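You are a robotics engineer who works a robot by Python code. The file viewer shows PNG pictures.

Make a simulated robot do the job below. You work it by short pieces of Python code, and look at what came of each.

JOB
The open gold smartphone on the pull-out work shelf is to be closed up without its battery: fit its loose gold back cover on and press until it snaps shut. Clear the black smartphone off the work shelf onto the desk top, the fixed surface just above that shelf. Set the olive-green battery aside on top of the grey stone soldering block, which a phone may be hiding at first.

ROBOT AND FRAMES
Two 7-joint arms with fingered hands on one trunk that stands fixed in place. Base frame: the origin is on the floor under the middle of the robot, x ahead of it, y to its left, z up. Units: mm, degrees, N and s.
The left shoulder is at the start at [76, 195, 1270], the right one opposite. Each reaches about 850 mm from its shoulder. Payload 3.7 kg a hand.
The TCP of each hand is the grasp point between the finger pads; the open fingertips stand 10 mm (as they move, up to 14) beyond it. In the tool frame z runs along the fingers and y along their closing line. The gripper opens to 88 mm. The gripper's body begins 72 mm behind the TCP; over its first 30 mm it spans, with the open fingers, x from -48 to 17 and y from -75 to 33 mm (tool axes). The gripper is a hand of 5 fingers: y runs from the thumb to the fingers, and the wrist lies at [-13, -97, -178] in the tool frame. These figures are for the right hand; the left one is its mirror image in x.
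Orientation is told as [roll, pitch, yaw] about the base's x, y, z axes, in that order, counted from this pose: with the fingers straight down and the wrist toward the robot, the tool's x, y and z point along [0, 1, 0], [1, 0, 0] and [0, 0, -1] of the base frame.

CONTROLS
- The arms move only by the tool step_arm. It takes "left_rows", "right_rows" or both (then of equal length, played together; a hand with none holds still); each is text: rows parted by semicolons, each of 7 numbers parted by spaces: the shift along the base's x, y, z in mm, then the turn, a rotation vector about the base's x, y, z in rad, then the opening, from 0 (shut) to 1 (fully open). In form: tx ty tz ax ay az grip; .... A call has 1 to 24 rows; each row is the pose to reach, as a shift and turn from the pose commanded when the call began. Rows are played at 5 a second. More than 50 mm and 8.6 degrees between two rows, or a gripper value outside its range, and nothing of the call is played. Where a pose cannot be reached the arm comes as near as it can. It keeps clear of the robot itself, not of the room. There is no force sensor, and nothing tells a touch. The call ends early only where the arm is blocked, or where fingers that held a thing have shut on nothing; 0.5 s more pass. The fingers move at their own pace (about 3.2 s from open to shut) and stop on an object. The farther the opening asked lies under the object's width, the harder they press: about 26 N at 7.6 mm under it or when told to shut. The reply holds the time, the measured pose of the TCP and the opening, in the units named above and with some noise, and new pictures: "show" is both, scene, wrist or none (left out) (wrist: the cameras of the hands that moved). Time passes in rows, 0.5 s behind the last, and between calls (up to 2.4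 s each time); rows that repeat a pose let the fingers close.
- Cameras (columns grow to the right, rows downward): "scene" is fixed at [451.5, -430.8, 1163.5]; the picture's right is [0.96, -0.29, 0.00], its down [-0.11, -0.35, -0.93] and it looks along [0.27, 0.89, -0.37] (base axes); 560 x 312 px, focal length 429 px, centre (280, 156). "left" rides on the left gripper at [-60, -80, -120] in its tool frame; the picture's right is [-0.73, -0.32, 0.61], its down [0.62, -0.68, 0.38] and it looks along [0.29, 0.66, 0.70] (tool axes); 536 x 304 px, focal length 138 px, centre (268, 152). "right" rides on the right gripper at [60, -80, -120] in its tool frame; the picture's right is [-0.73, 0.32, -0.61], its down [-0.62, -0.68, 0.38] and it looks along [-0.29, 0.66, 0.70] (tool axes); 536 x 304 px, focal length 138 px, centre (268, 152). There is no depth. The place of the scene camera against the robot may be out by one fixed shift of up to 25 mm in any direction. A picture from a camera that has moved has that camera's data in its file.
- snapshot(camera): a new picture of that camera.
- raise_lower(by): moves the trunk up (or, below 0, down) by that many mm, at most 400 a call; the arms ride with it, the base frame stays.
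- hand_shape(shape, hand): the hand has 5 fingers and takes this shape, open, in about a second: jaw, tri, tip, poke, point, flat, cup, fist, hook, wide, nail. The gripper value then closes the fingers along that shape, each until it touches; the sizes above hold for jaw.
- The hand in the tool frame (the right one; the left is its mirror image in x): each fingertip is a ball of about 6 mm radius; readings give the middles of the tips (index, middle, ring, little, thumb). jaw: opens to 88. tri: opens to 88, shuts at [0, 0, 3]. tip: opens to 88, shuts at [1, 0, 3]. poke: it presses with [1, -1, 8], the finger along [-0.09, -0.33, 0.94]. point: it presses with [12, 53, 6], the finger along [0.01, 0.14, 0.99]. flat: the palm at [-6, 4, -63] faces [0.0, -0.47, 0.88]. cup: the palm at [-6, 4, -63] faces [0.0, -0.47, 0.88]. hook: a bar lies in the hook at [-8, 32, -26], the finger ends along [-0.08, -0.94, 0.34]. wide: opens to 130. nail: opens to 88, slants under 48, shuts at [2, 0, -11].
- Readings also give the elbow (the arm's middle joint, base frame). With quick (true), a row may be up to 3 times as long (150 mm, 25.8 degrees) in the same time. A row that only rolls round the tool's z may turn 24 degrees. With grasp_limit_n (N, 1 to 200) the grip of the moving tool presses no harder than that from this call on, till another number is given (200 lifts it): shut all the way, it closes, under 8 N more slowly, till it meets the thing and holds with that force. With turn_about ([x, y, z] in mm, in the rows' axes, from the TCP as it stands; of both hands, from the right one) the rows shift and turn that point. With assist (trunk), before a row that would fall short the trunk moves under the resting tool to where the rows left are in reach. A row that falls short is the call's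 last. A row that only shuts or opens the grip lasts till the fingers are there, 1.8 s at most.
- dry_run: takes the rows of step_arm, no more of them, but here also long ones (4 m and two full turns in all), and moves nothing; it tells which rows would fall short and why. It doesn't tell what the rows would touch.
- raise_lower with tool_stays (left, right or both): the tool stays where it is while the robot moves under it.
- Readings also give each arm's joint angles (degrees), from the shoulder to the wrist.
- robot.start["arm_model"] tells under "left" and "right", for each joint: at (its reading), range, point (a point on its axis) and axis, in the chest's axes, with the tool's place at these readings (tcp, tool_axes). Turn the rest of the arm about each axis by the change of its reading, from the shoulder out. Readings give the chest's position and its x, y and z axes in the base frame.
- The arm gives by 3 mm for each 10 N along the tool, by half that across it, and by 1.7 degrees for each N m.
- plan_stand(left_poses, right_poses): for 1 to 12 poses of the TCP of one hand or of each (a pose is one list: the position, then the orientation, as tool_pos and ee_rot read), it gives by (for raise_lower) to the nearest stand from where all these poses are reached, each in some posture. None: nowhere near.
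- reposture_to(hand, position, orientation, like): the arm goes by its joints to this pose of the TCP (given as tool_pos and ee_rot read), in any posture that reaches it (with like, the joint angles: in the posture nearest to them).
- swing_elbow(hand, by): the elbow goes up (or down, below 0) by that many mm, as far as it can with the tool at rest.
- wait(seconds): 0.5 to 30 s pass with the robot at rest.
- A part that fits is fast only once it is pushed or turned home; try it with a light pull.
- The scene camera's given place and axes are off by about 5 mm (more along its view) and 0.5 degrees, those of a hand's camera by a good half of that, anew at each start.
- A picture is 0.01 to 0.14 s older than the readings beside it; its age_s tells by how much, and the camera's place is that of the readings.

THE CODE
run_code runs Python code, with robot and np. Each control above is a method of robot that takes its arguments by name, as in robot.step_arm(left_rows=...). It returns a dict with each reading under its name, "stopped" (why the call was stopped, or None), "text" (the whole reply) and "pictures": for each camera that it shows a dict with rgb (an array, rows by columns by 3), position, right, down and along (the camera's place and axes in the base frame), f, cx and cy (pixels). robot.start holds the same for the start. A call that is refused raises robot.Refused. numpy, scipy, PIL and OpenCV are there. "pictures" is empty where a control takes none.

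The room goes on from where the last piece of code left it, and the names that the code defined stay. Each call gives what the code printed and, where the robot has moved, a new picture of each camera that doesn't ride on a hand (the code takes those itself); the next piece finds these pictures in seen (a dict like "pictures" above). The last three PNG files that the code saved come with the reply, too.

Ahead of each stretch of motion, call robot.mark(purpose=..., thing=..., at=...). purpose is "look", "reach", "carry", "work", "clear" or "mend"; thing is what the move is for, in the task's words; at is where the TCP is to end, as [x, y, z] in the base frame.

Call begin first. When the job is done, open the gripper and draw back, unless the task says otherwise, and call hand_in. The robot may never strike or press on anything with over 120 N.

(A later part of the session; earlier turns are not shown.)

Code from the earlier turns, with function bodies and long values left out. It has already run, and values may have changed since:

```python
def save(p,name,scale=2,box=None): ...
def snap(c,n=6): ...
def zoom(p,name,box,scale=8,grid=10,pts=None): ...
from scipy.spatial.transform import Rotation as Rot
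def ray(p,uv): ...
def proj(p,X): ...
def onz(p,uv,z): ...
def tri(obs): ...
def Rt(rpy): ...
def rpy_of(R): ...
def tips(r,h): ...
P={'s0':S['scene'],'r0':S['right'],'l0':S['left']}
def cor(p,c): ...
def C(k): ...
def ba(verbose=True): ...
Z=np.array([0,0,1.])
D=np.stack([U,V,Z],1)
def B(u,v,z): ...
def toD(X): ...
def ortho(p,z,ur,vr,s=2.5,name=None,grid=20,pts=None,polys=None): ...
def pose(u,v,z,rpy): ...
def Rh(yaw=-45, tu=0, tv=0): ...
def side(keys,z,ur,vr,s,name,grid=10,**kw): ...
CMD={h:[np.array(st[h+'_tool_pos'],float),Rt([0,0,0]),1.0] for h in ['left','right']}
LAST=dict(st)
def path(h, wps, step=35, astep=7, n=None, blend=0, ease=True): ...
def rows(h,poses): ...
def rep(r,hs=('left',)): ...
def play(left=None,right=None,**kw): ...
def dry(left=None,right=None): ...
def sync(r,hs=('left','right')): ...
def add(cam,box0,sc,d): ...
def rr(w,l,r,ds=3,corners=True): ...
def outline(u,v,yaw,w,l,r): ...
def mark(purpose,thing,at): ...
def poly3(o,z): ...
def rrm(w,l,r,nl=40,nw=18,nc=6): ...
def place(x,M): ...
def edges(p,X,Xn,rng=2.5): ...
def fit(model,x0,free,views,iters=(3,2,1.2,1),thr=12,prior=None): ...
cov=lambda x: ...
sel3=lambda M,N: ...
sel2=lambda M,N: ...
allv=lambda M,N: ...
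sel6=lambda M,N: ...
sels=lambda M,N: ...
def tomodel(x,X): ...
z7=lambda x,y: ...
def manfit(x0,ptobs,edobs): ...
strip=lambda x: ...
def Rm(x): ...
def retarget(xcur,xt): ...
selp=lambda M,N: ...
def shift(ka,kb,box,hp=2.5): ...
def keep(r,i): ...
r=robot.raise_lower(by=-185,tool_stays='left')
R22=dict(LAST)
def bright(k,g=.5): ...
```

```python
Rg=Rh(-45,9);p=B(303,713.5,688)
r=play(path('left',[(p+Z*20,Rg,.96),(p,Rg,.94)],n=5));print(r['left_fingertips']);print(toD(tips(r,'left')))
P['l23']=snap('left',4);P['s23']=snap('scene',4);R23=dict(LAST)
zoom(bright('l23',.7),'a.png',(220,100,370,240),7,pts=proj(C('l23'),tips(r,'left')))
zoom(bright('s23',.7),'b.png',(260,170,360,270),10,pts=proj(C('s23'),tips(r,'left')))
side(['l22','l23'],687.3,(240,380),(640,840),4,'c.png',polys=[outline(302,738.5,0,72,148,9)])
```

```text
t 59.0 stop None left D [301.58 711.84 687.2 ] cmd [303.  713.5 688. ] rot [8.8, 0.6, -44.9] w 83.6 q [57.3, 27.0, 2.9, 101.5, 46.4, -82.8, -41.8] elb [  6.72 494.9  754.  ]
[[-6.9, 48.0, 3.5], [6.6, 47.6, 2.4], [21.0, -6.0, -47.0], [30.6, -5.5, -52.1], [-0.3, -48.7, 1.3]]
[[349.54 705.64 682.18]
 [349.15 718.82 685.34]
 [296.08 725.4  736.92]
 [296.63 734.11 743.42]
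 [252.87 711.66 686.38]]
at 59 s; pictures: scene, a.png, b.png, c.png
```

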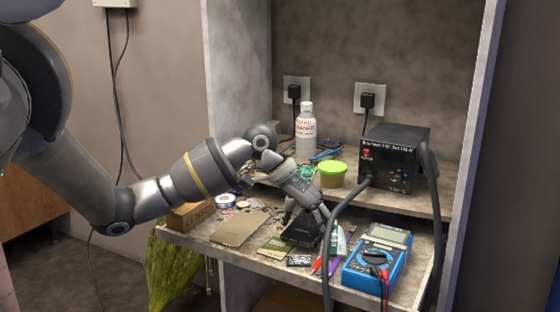

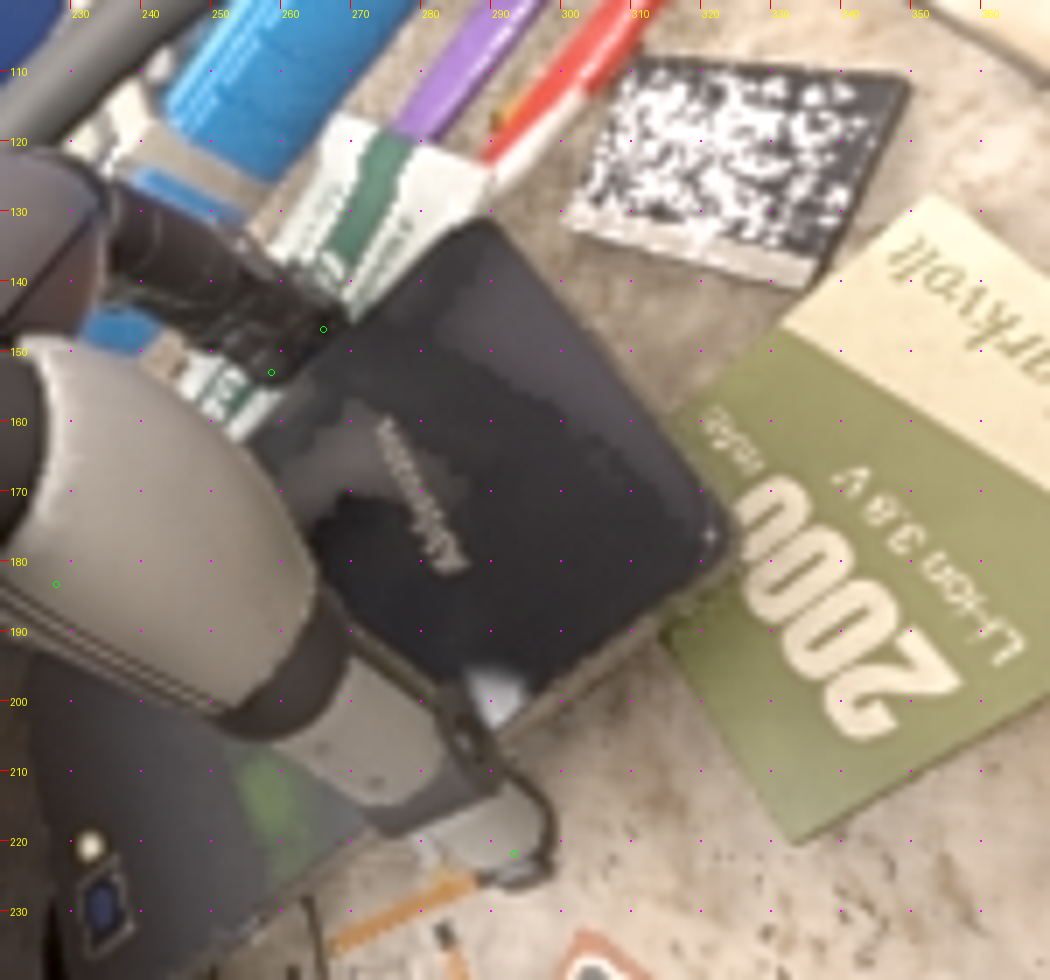

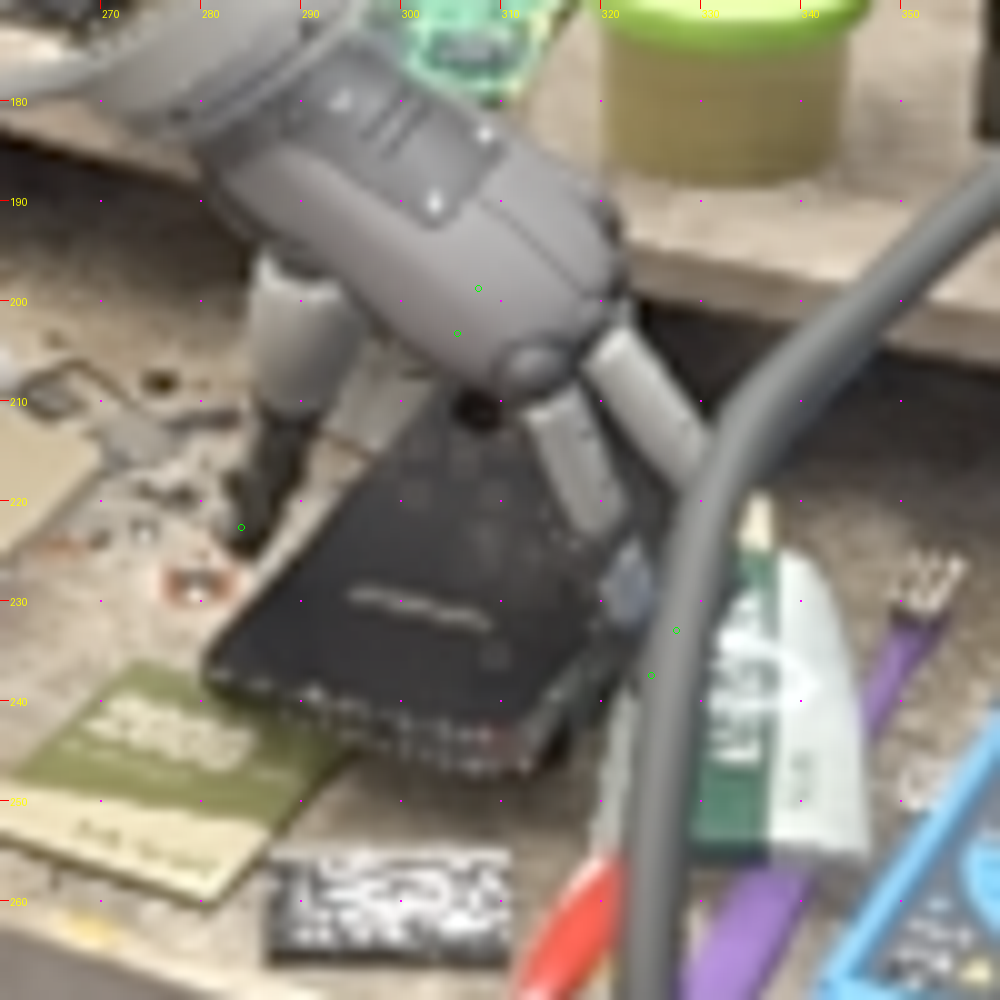

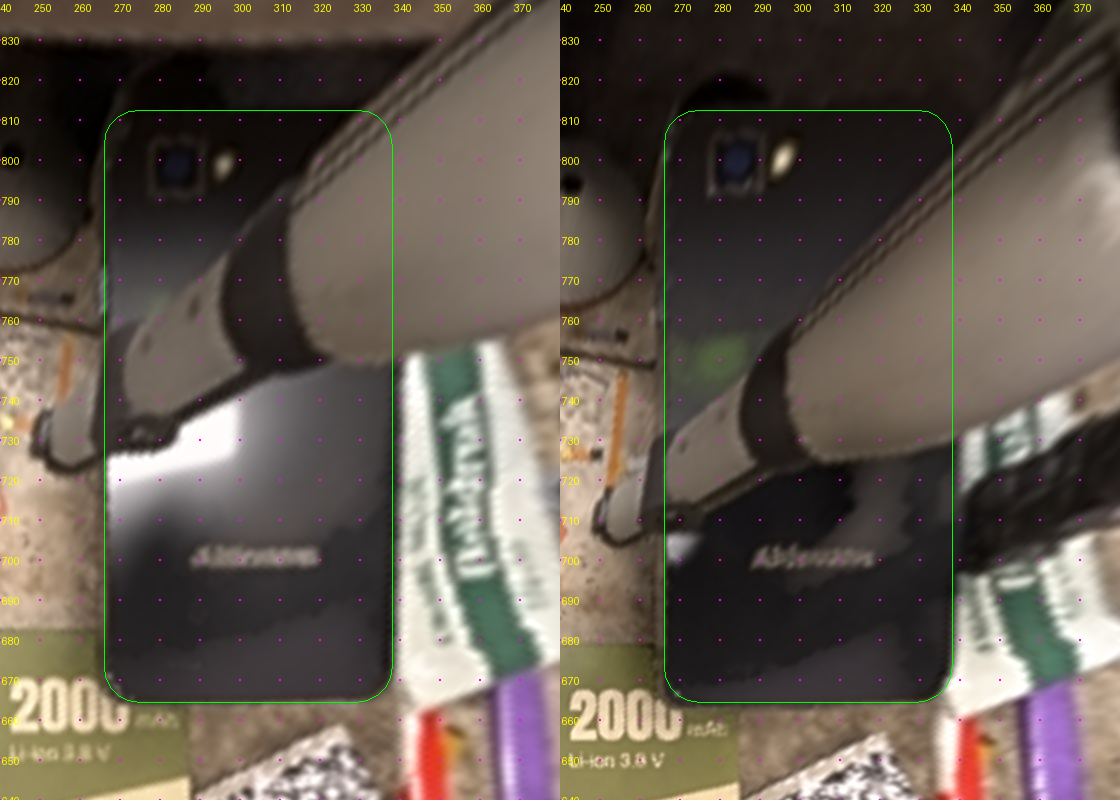

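```python
p=B(303,714,687.3)
r=play([(p,Rg,.9),(p,Rg,0)],grasp_limit_n=20);print(r['left_fingertips']);print(toD(tips(r,'left')))
mark('carry','black smartphone',B(301,936,744))
r=play([(p+B(0,0,5),Rg,0),(p+B(0,-3,11),Rg,0),(p+B(-1,-12,17),Rg,0),(p+B(-2,-26,20),Rg,0)],show='both');print(r['left_fingertips']);keep(r,24);R24=dict(LAST)
zoom(bright('l24',.7),'a.png',(210,100,370,250),6)
zoom(bright('s24',.7),'b.png',(250,160,360,270),9)
side(['l24','s24'],707.8,(240,380),(610,820),4,'c.png',polys=[outline(300,712.5,0,72,148,9)])
```

```text
t 61.0 stop None left D [302.85 712.41 685.7 ] cmd [303.  714.  687.3] rot [8.8, 0.5, -44.9] w 65.0 q [57.2, 27.0, 2.9, 101.4, 46.4, -82.6, -41.9] elb [  3.18 496.6  754.5 ]
[[-7.0, 40.4, 2.6], [6.5, 39.9, 3.2], [21.1, -5.8, -50.9], [30.3, -5.5, -55.9], [0.3, -38.5, 2.8]]
[[343.23 705.96 681.71]
 [342.72 719.39 683.18]
 [297.5  725.47 739.28]
 [297.84 733.79 745.62]
 [264.33 713.07 683.31]]
t 62.4 stop None left D [299.25 686.32 706.7 ] cmd [301.  688.  707.3] rot [8.7, 0.4, -44.8] w 64.7 q [55.2, 27.2, 3.1, 108.8, 46.0, -86.0, -37.3] elb [ -4.53 488.05 752.5 ]
[[-7.0, 40.4, 2.6], [6.5, 39.9, 3.2], [21.6, -3.6, -55.2], [30.2, -4.2, -59.1], [-0.5, -38.4, 3.1]]
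at 63 s; pictures: scene, a.png, b.png, c.png
```

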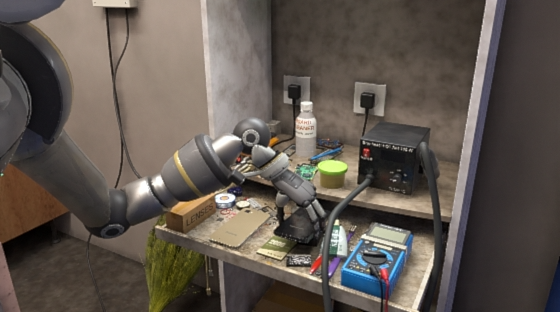

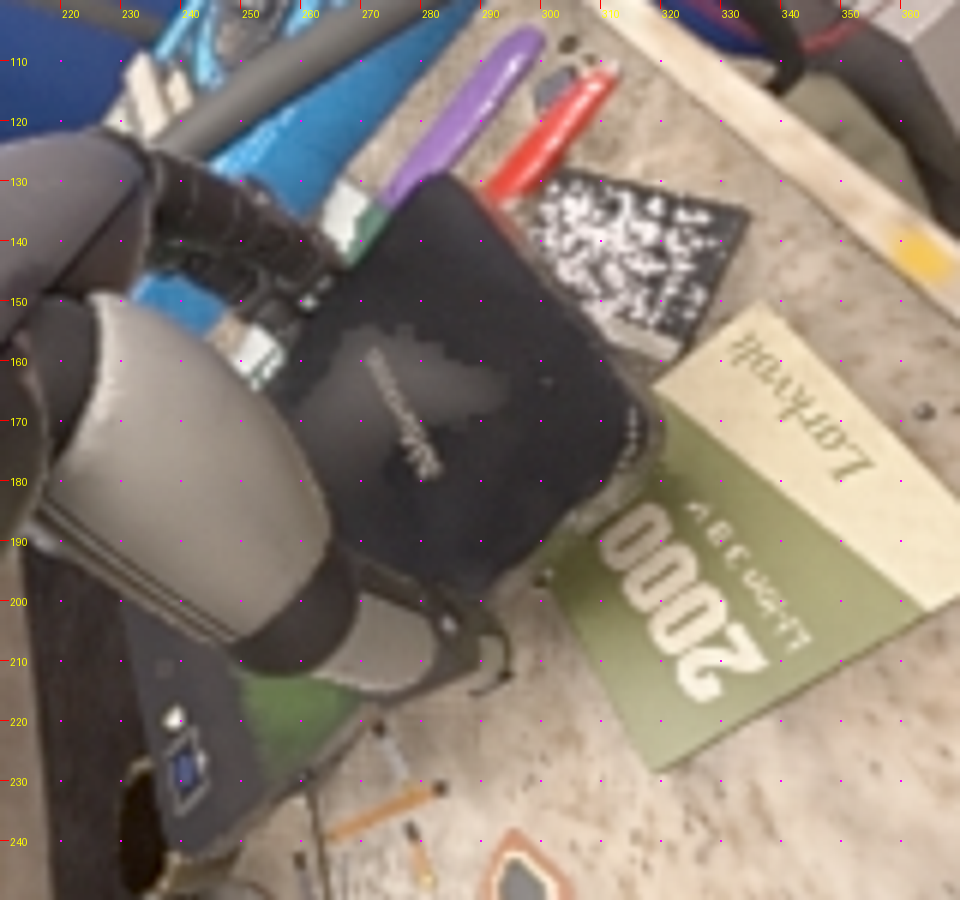

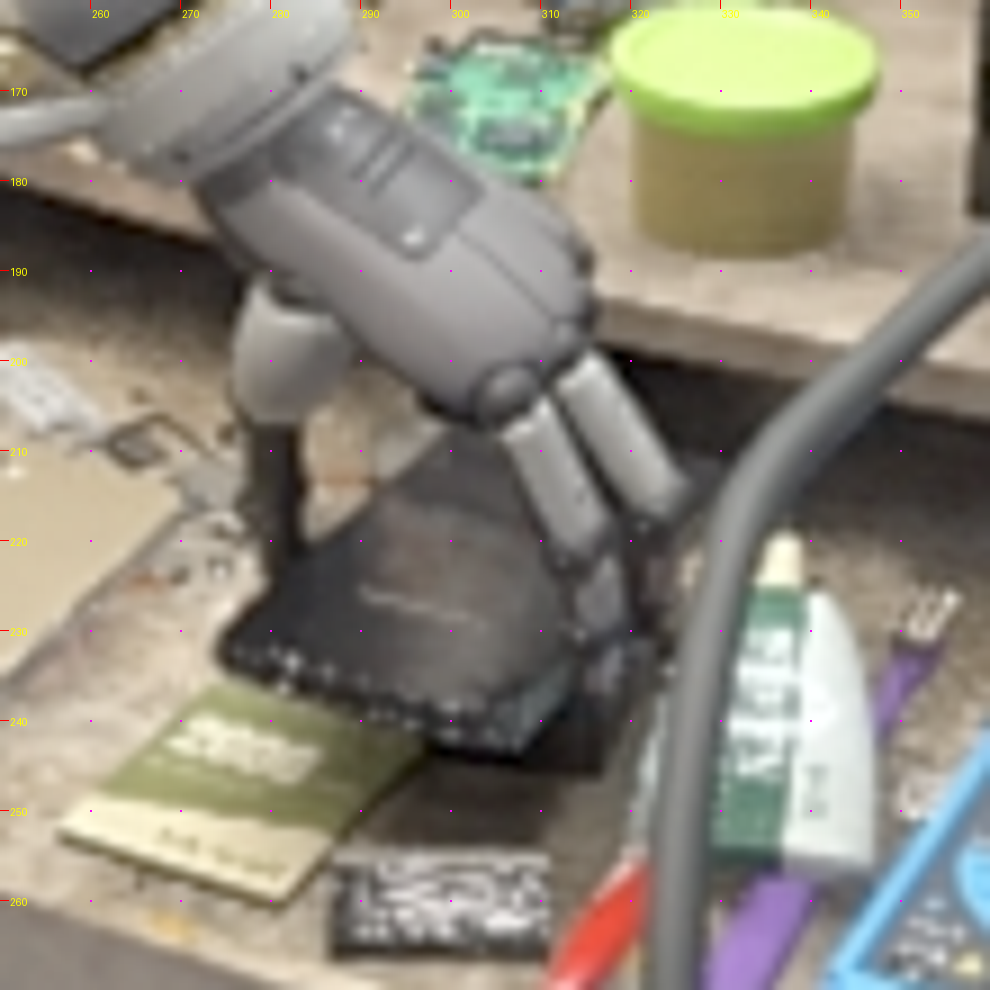

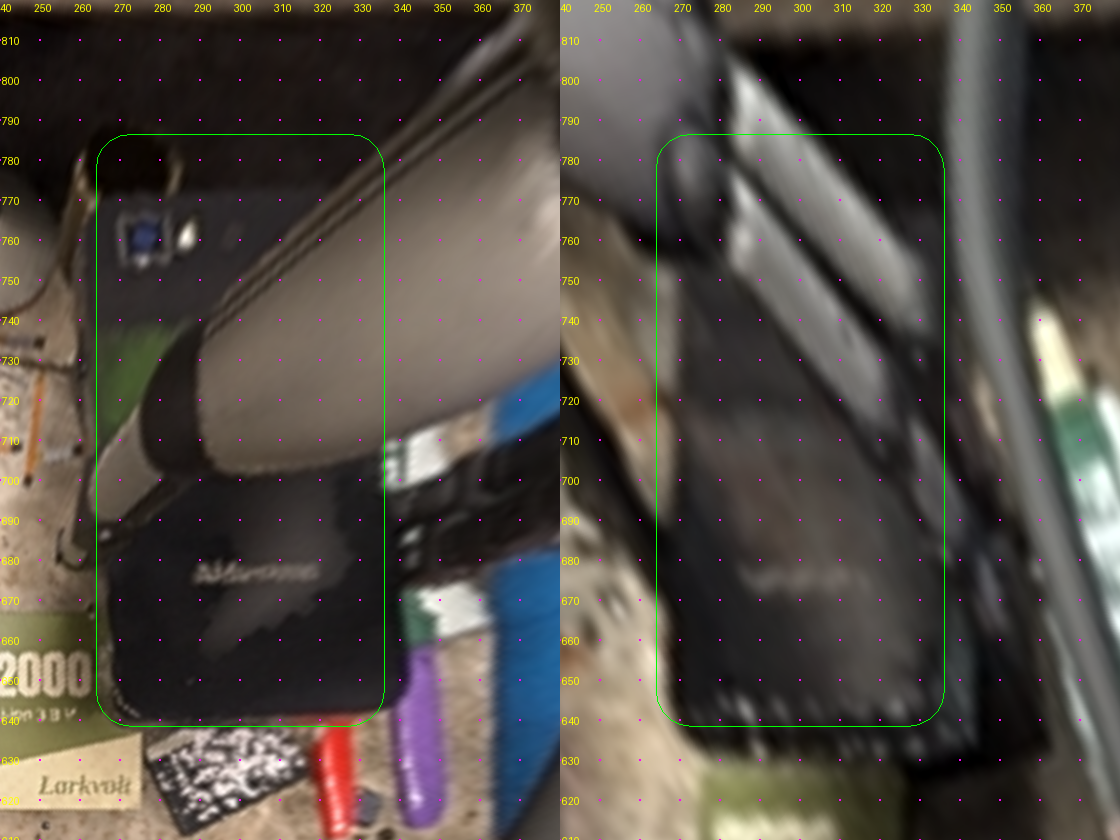

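```python
P['l25']=snap('left',1)
print(shift('l24','l25',(234,215,247,238)),shift('l24','l25',(269,157,285,182)))
xb=np.array([302,738.5,688,0,0,0,72,148,9])
z6=lambda x,y:np.array([210+x/6,100+y/6])
mb={k:tomodel(xb,onz(C('l23'),uv,688)) for k,uv in dict(flash=z7(90,847),cam=z7(102,907),logoL=z7(450,567),logoR=z7(386,424)).items()};print(mb)
xb24=manfit(np.r_[300,712,705,-6,0,0,xb[6:]],[('l24',mb['flash'],z6(175,718),1.5),('l24',mb['cam'],z6(185,770),1.5),('l24',mb['logoL'],z6(428,473),.7),('l24',mb['logoR'],z6(371,352),.7)],
 [('l24','R',[z6(270,362),z6(355,262),z6(400,200)],1),('l24','N',[z6(500,230),z6(600,358)],.7)])
zoom(bright('l25',.7),'a.png',(210,100,370,250),6,pts=proj(C('l24'),place(xb24,cov(xb24)[0]))[::2])
```

```text
[-0.25  0.01  0.89] [0.01 0.   0.99]
{'flash': array([-6.79, 60.77,  0.  ]), 'cam': array([-18.  ,  60.09,   0.  ]), 'logoL': array([-12.94, -38.04,   0.  ]), 'logoR': array([ 14.89, -39.2 ,   0.  ])}
[299.61 712.4  706.8   -6.9   -0.8    0.76] [-0.44  0.3   0.07 -0.4   0.51  0.05  0.54  0.01  1.21 -0.58 -0.64  0.01  0.3 ] [0.69 0.69 0.89 0.53 0.81 0.46]
at 63 s; pictures: a.png
```

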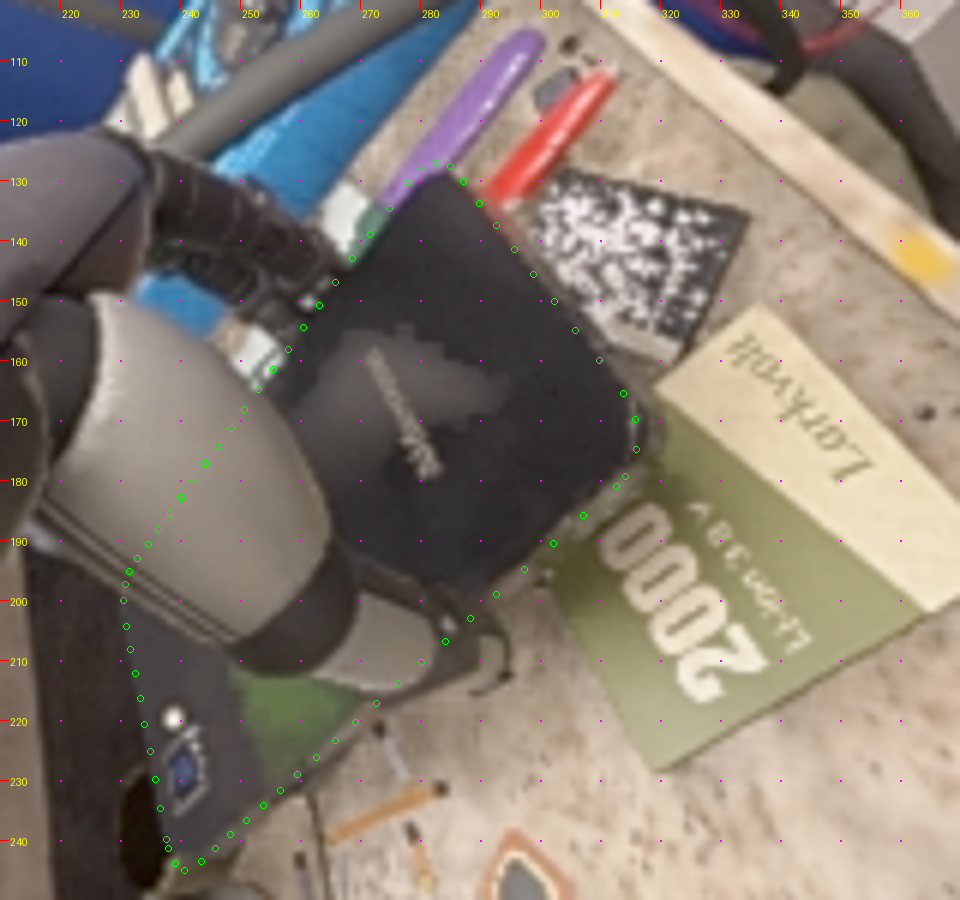

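```python
Rc=Rh(-45.5,16)
p1=path('left',[(B(299,672,722),Rh(-45,12),0),(B(298,674,770),Rc,0),(B(297,700,815),Rc,0)],step=28,blend=1)
dry(p1+[(B(297,937,812),Rc,0),(B(301,937,744),Rc,0)])
r=play(p1,show='both');keep(r,26)
sh=shift('l25','l26',(234,215,247,238));print(sh)
zoom(bright('l26',.7),'a.png',(210,100,370,250),6)
save(P['s26'],'b.png',3)
save(bright('l26',.7),'c.png',3)
```

```text
every row is in reach
left fingertips at the last pose, as now bent (base frame): [[898.0, 417.0, 738.0], [907.0, 426.0, 742.0], [875.0, 455.0, 802.0], [881.0, 461.0, 809.0], [847.0, 476.0, 740.0]]
t 64.1 stop None left D [296.63 698.13 814.4 ] cmd [297. 700. 815.] rot [16.0, 0.3, -45.2] w 64.7 q [65.1, 31.3, 3.6, 116.9, 47.4, -96.9, -32.1] elb [  9.48 530.61 783.7 ]
[0.14 0.01 0.41]
at 64 s; pictures: scene, a.png, b.png, c.png
```

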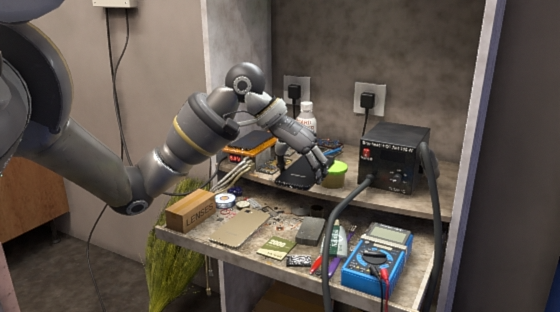

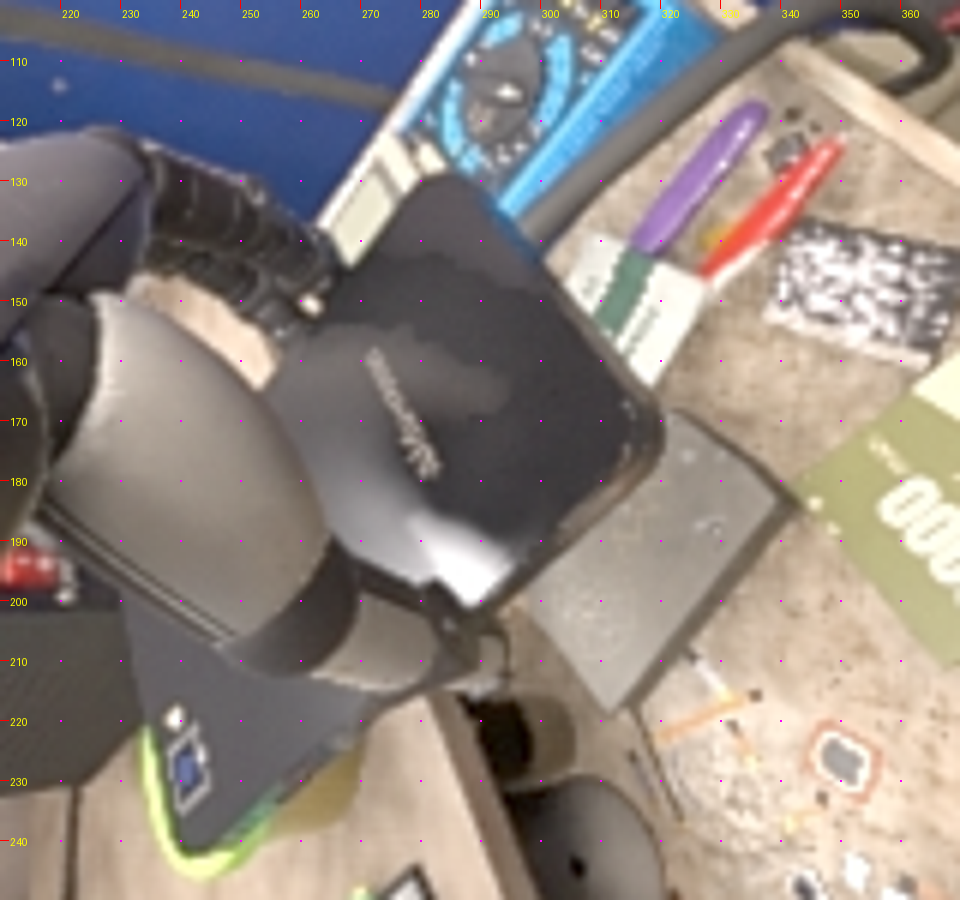

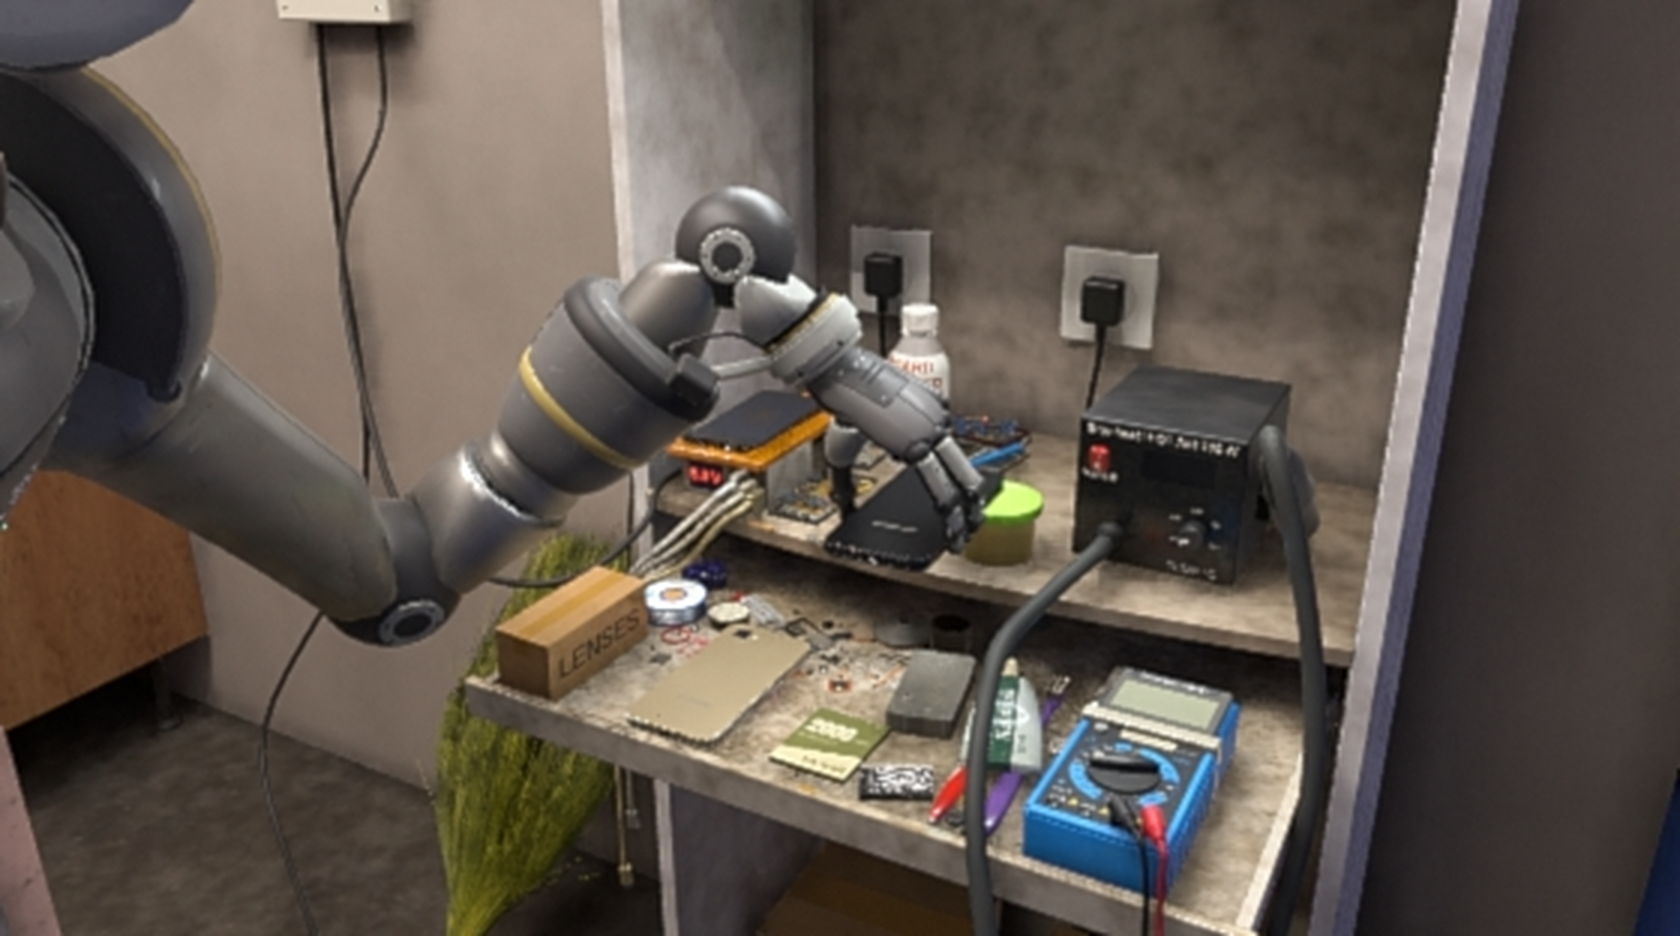

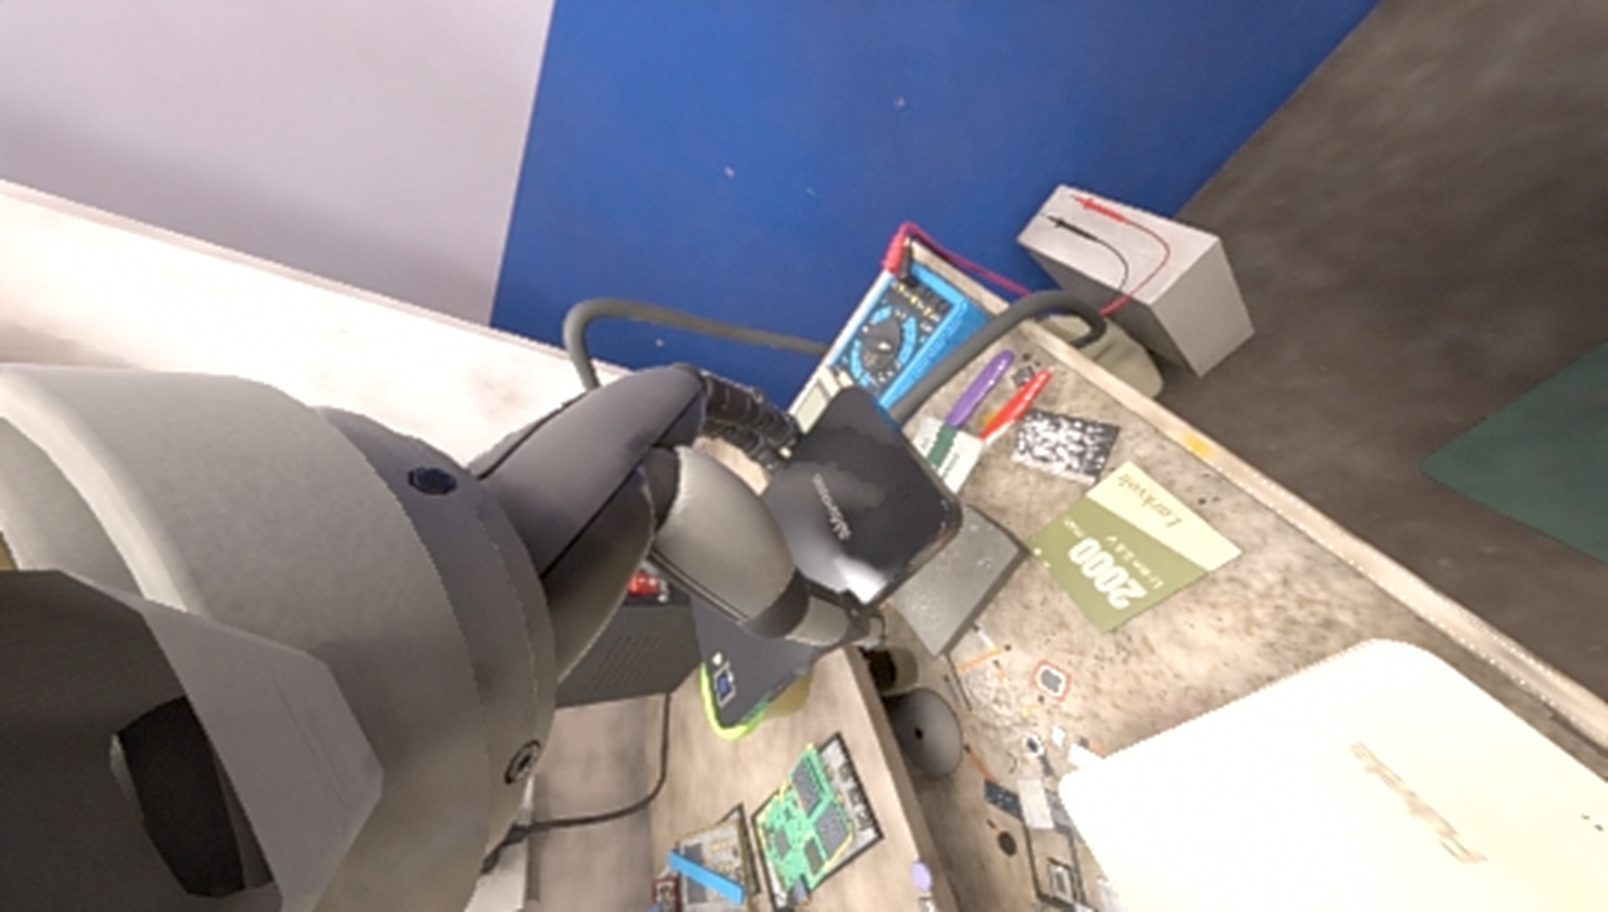

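```python
r=play(path('left',[(B(296,880,817),Rc,0),(B(298,936,802),Rc,0)],step=35,blend=1),show='both');keep(r,27);R27=dict(LAST)
print(shift('l26','l27',(236,216,245,236)),r['trunk travel left (down, up)'])
def carried(x,ka,kb):
    A=lambda k:np.stack([C(k)['right'],C(k)['down'],C(k)['along']],1)
    dR=A(kb)@A(ka).T
    pos=toD(C(kb)['position']+dR@(B(*x[:3])-C(ka)['position']))
    return np.r_[pos,Rot.from_matrix(D.T@dR@Rm(x)@D).as_euler('xyz',degrees=True),x[6:]]
xb27=carried(xb24,'l24','l27');print(xb27)
save(bright('l27',.7),'a.png',3)
zoom(P['s27'],'b.png',(230,50,420,210),6)
side(['r0','l26','l27'],735.5,(200,400),(780,1100),2.6,'c.png',grid=20,polys=[outline(xb27[0],xb27[1],xb27[5],72,148,9)])
```

```text
t 66.4 stop None left D [297.9  935.57 800.1 ] cmd [298. 936. 802.] rot [15.8, 0.2, -45.4] w 64.6 q [100.5, 33.6, -3.7, 47.5, 49.4, -79.2, -69.5] elb [ 87.89 617.09 907.6 ]
[0.57 0.02 0.8 ] [-65.0, 350.0]
[297.58 960.85 803.21   0.03  -1.     0.15  72.   148.     9.  ]
at 66 s; pictures: scene, a.png, b.png, c.png
```

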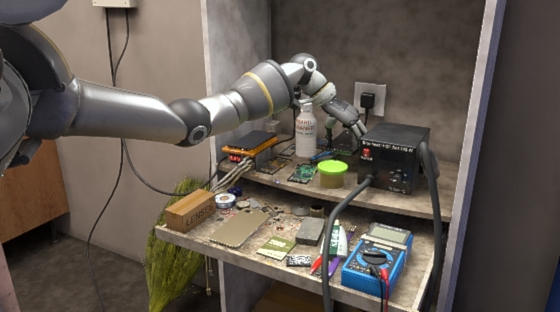

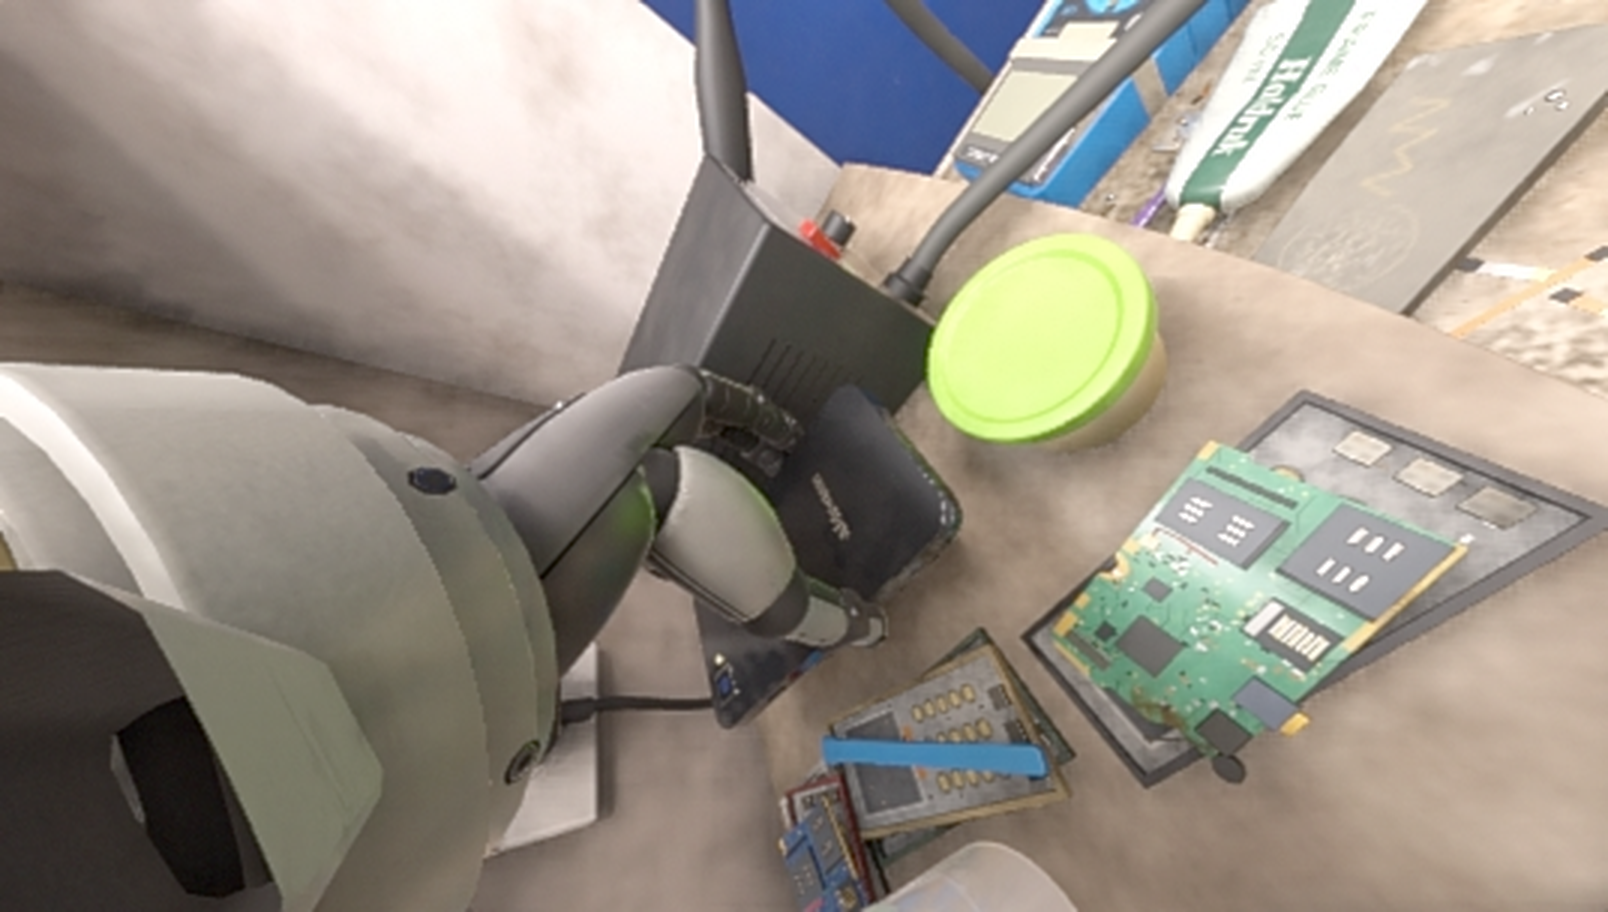

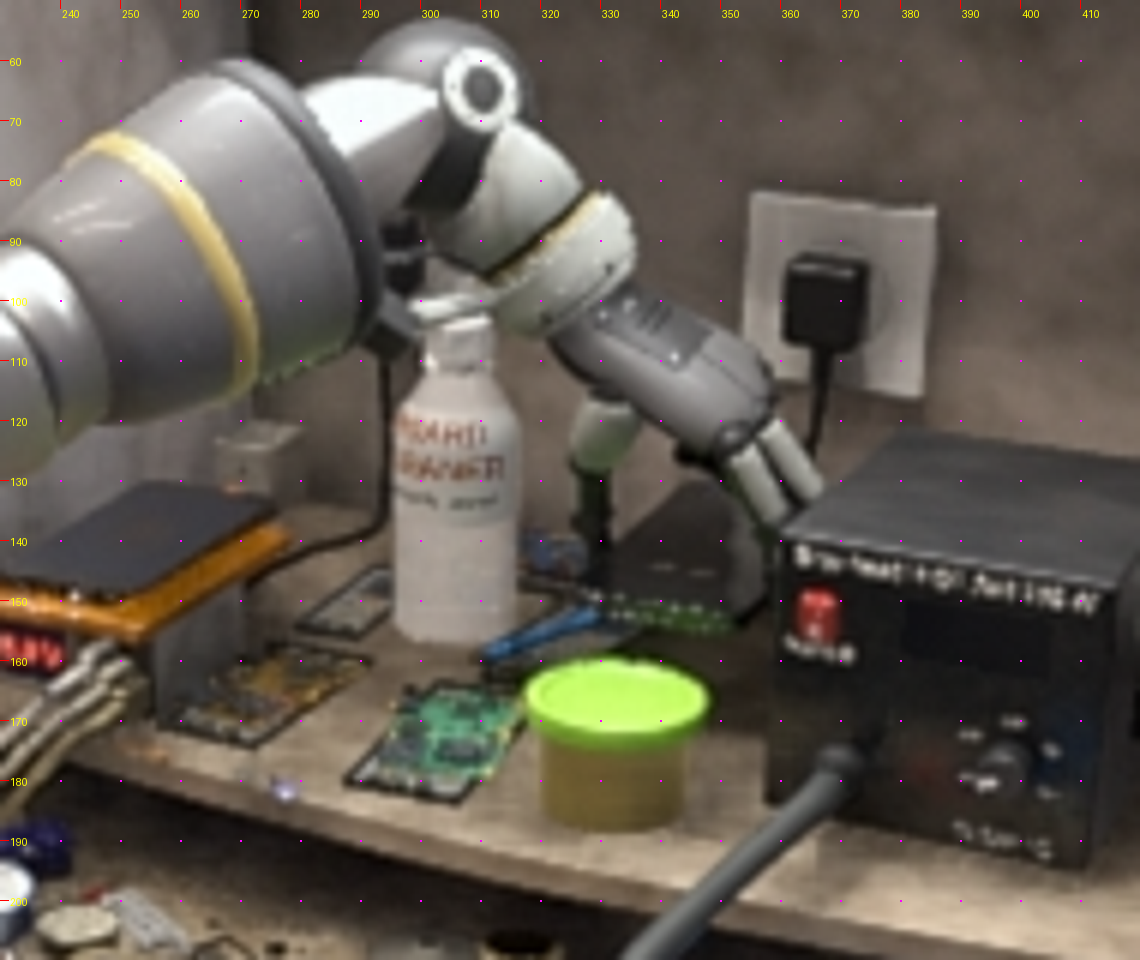

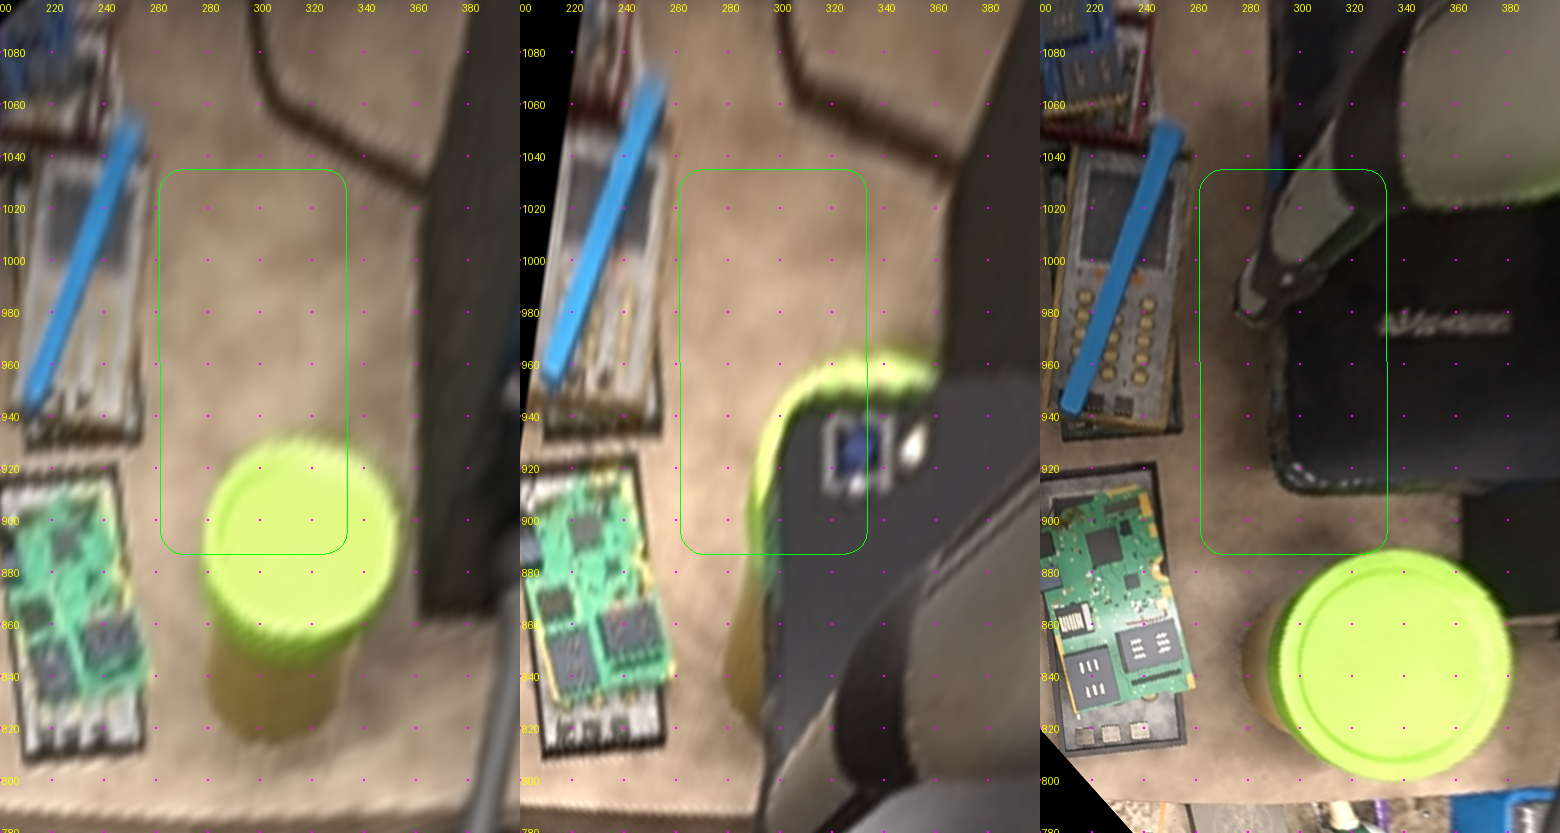

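```python
Rp=Rh(-45.3,14)
pp=path('left',[(B(302,935,775),Rc,0),(B(302,934.5,754),Rc,0)],step=15)+[(B(302,934.5,749.5),Rh(-45.3,15),0),(B(302,934.5,746),Rp,0)]
t=robot.dry_run(left_rows=rows('left',pp))['text'];print(t)
if 'short' not in t:
    r=play(pp,show='both');keep(r,28);R28=dict(LAST);print(r['left_fingertips']);print(toD(tips(r,'left')))
    print(shift('l27','l28',(236,216,245,236)));xb28=carried(xb24,'l24','l28');print(xb28)
    save(bright('l28',.7),'a.png',3)
    zoom(bright('s28',.7),'b.png',(260,90,390,200),9)
    ortho(bright('l28',.6),735.5,(200,400),(780,1100),2.6,'c.png',grid=20,polys=[outline(xb28[0],xb28[1],xb28[5],72,148,9)])
```

```text
every row is in reach
left fingertips at the last pose, as now bent (base frame): [[897.0, 414.0, 740.0], [906.0, 424.0, 744.0], [875.0, 454.0, 804.0], [881.0, 461.0, 810.0], [846.0, 474.0, 743.0]]
t 68.3 stop None left D [299.32 932.18 745.9 ] cmd [302.  934.5 746. ] rot [14.2, -0.1, -45.4] w 64.4 q [98.5, 31.9, -3.0, 41.0, 50.4, -73.8, -74.0] elb [ 92.84 617.09 898.3 ]
[[-7.0, 40.4, 2.6], [6.5, 39.9, 3.2], [21.6, -3.6, -55.2], [30.2, -4.2, -59.1], [0.2, -39.0, 2.0]]
[[339.68 925.75 741.73]
 [339.27 938.99 744.46]
 [295.67 939.6  804.71]
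 [295.11 946.99 810.6 ]
 [260.33 933.14 743.94]]
[0.53 0.22 0.79]
[300.   958.42 747.63  -1.58  -1.35   0.12  72.   148.     9.  ]
at 68 s; pictures: scene, a.png, b.png, c.png
```

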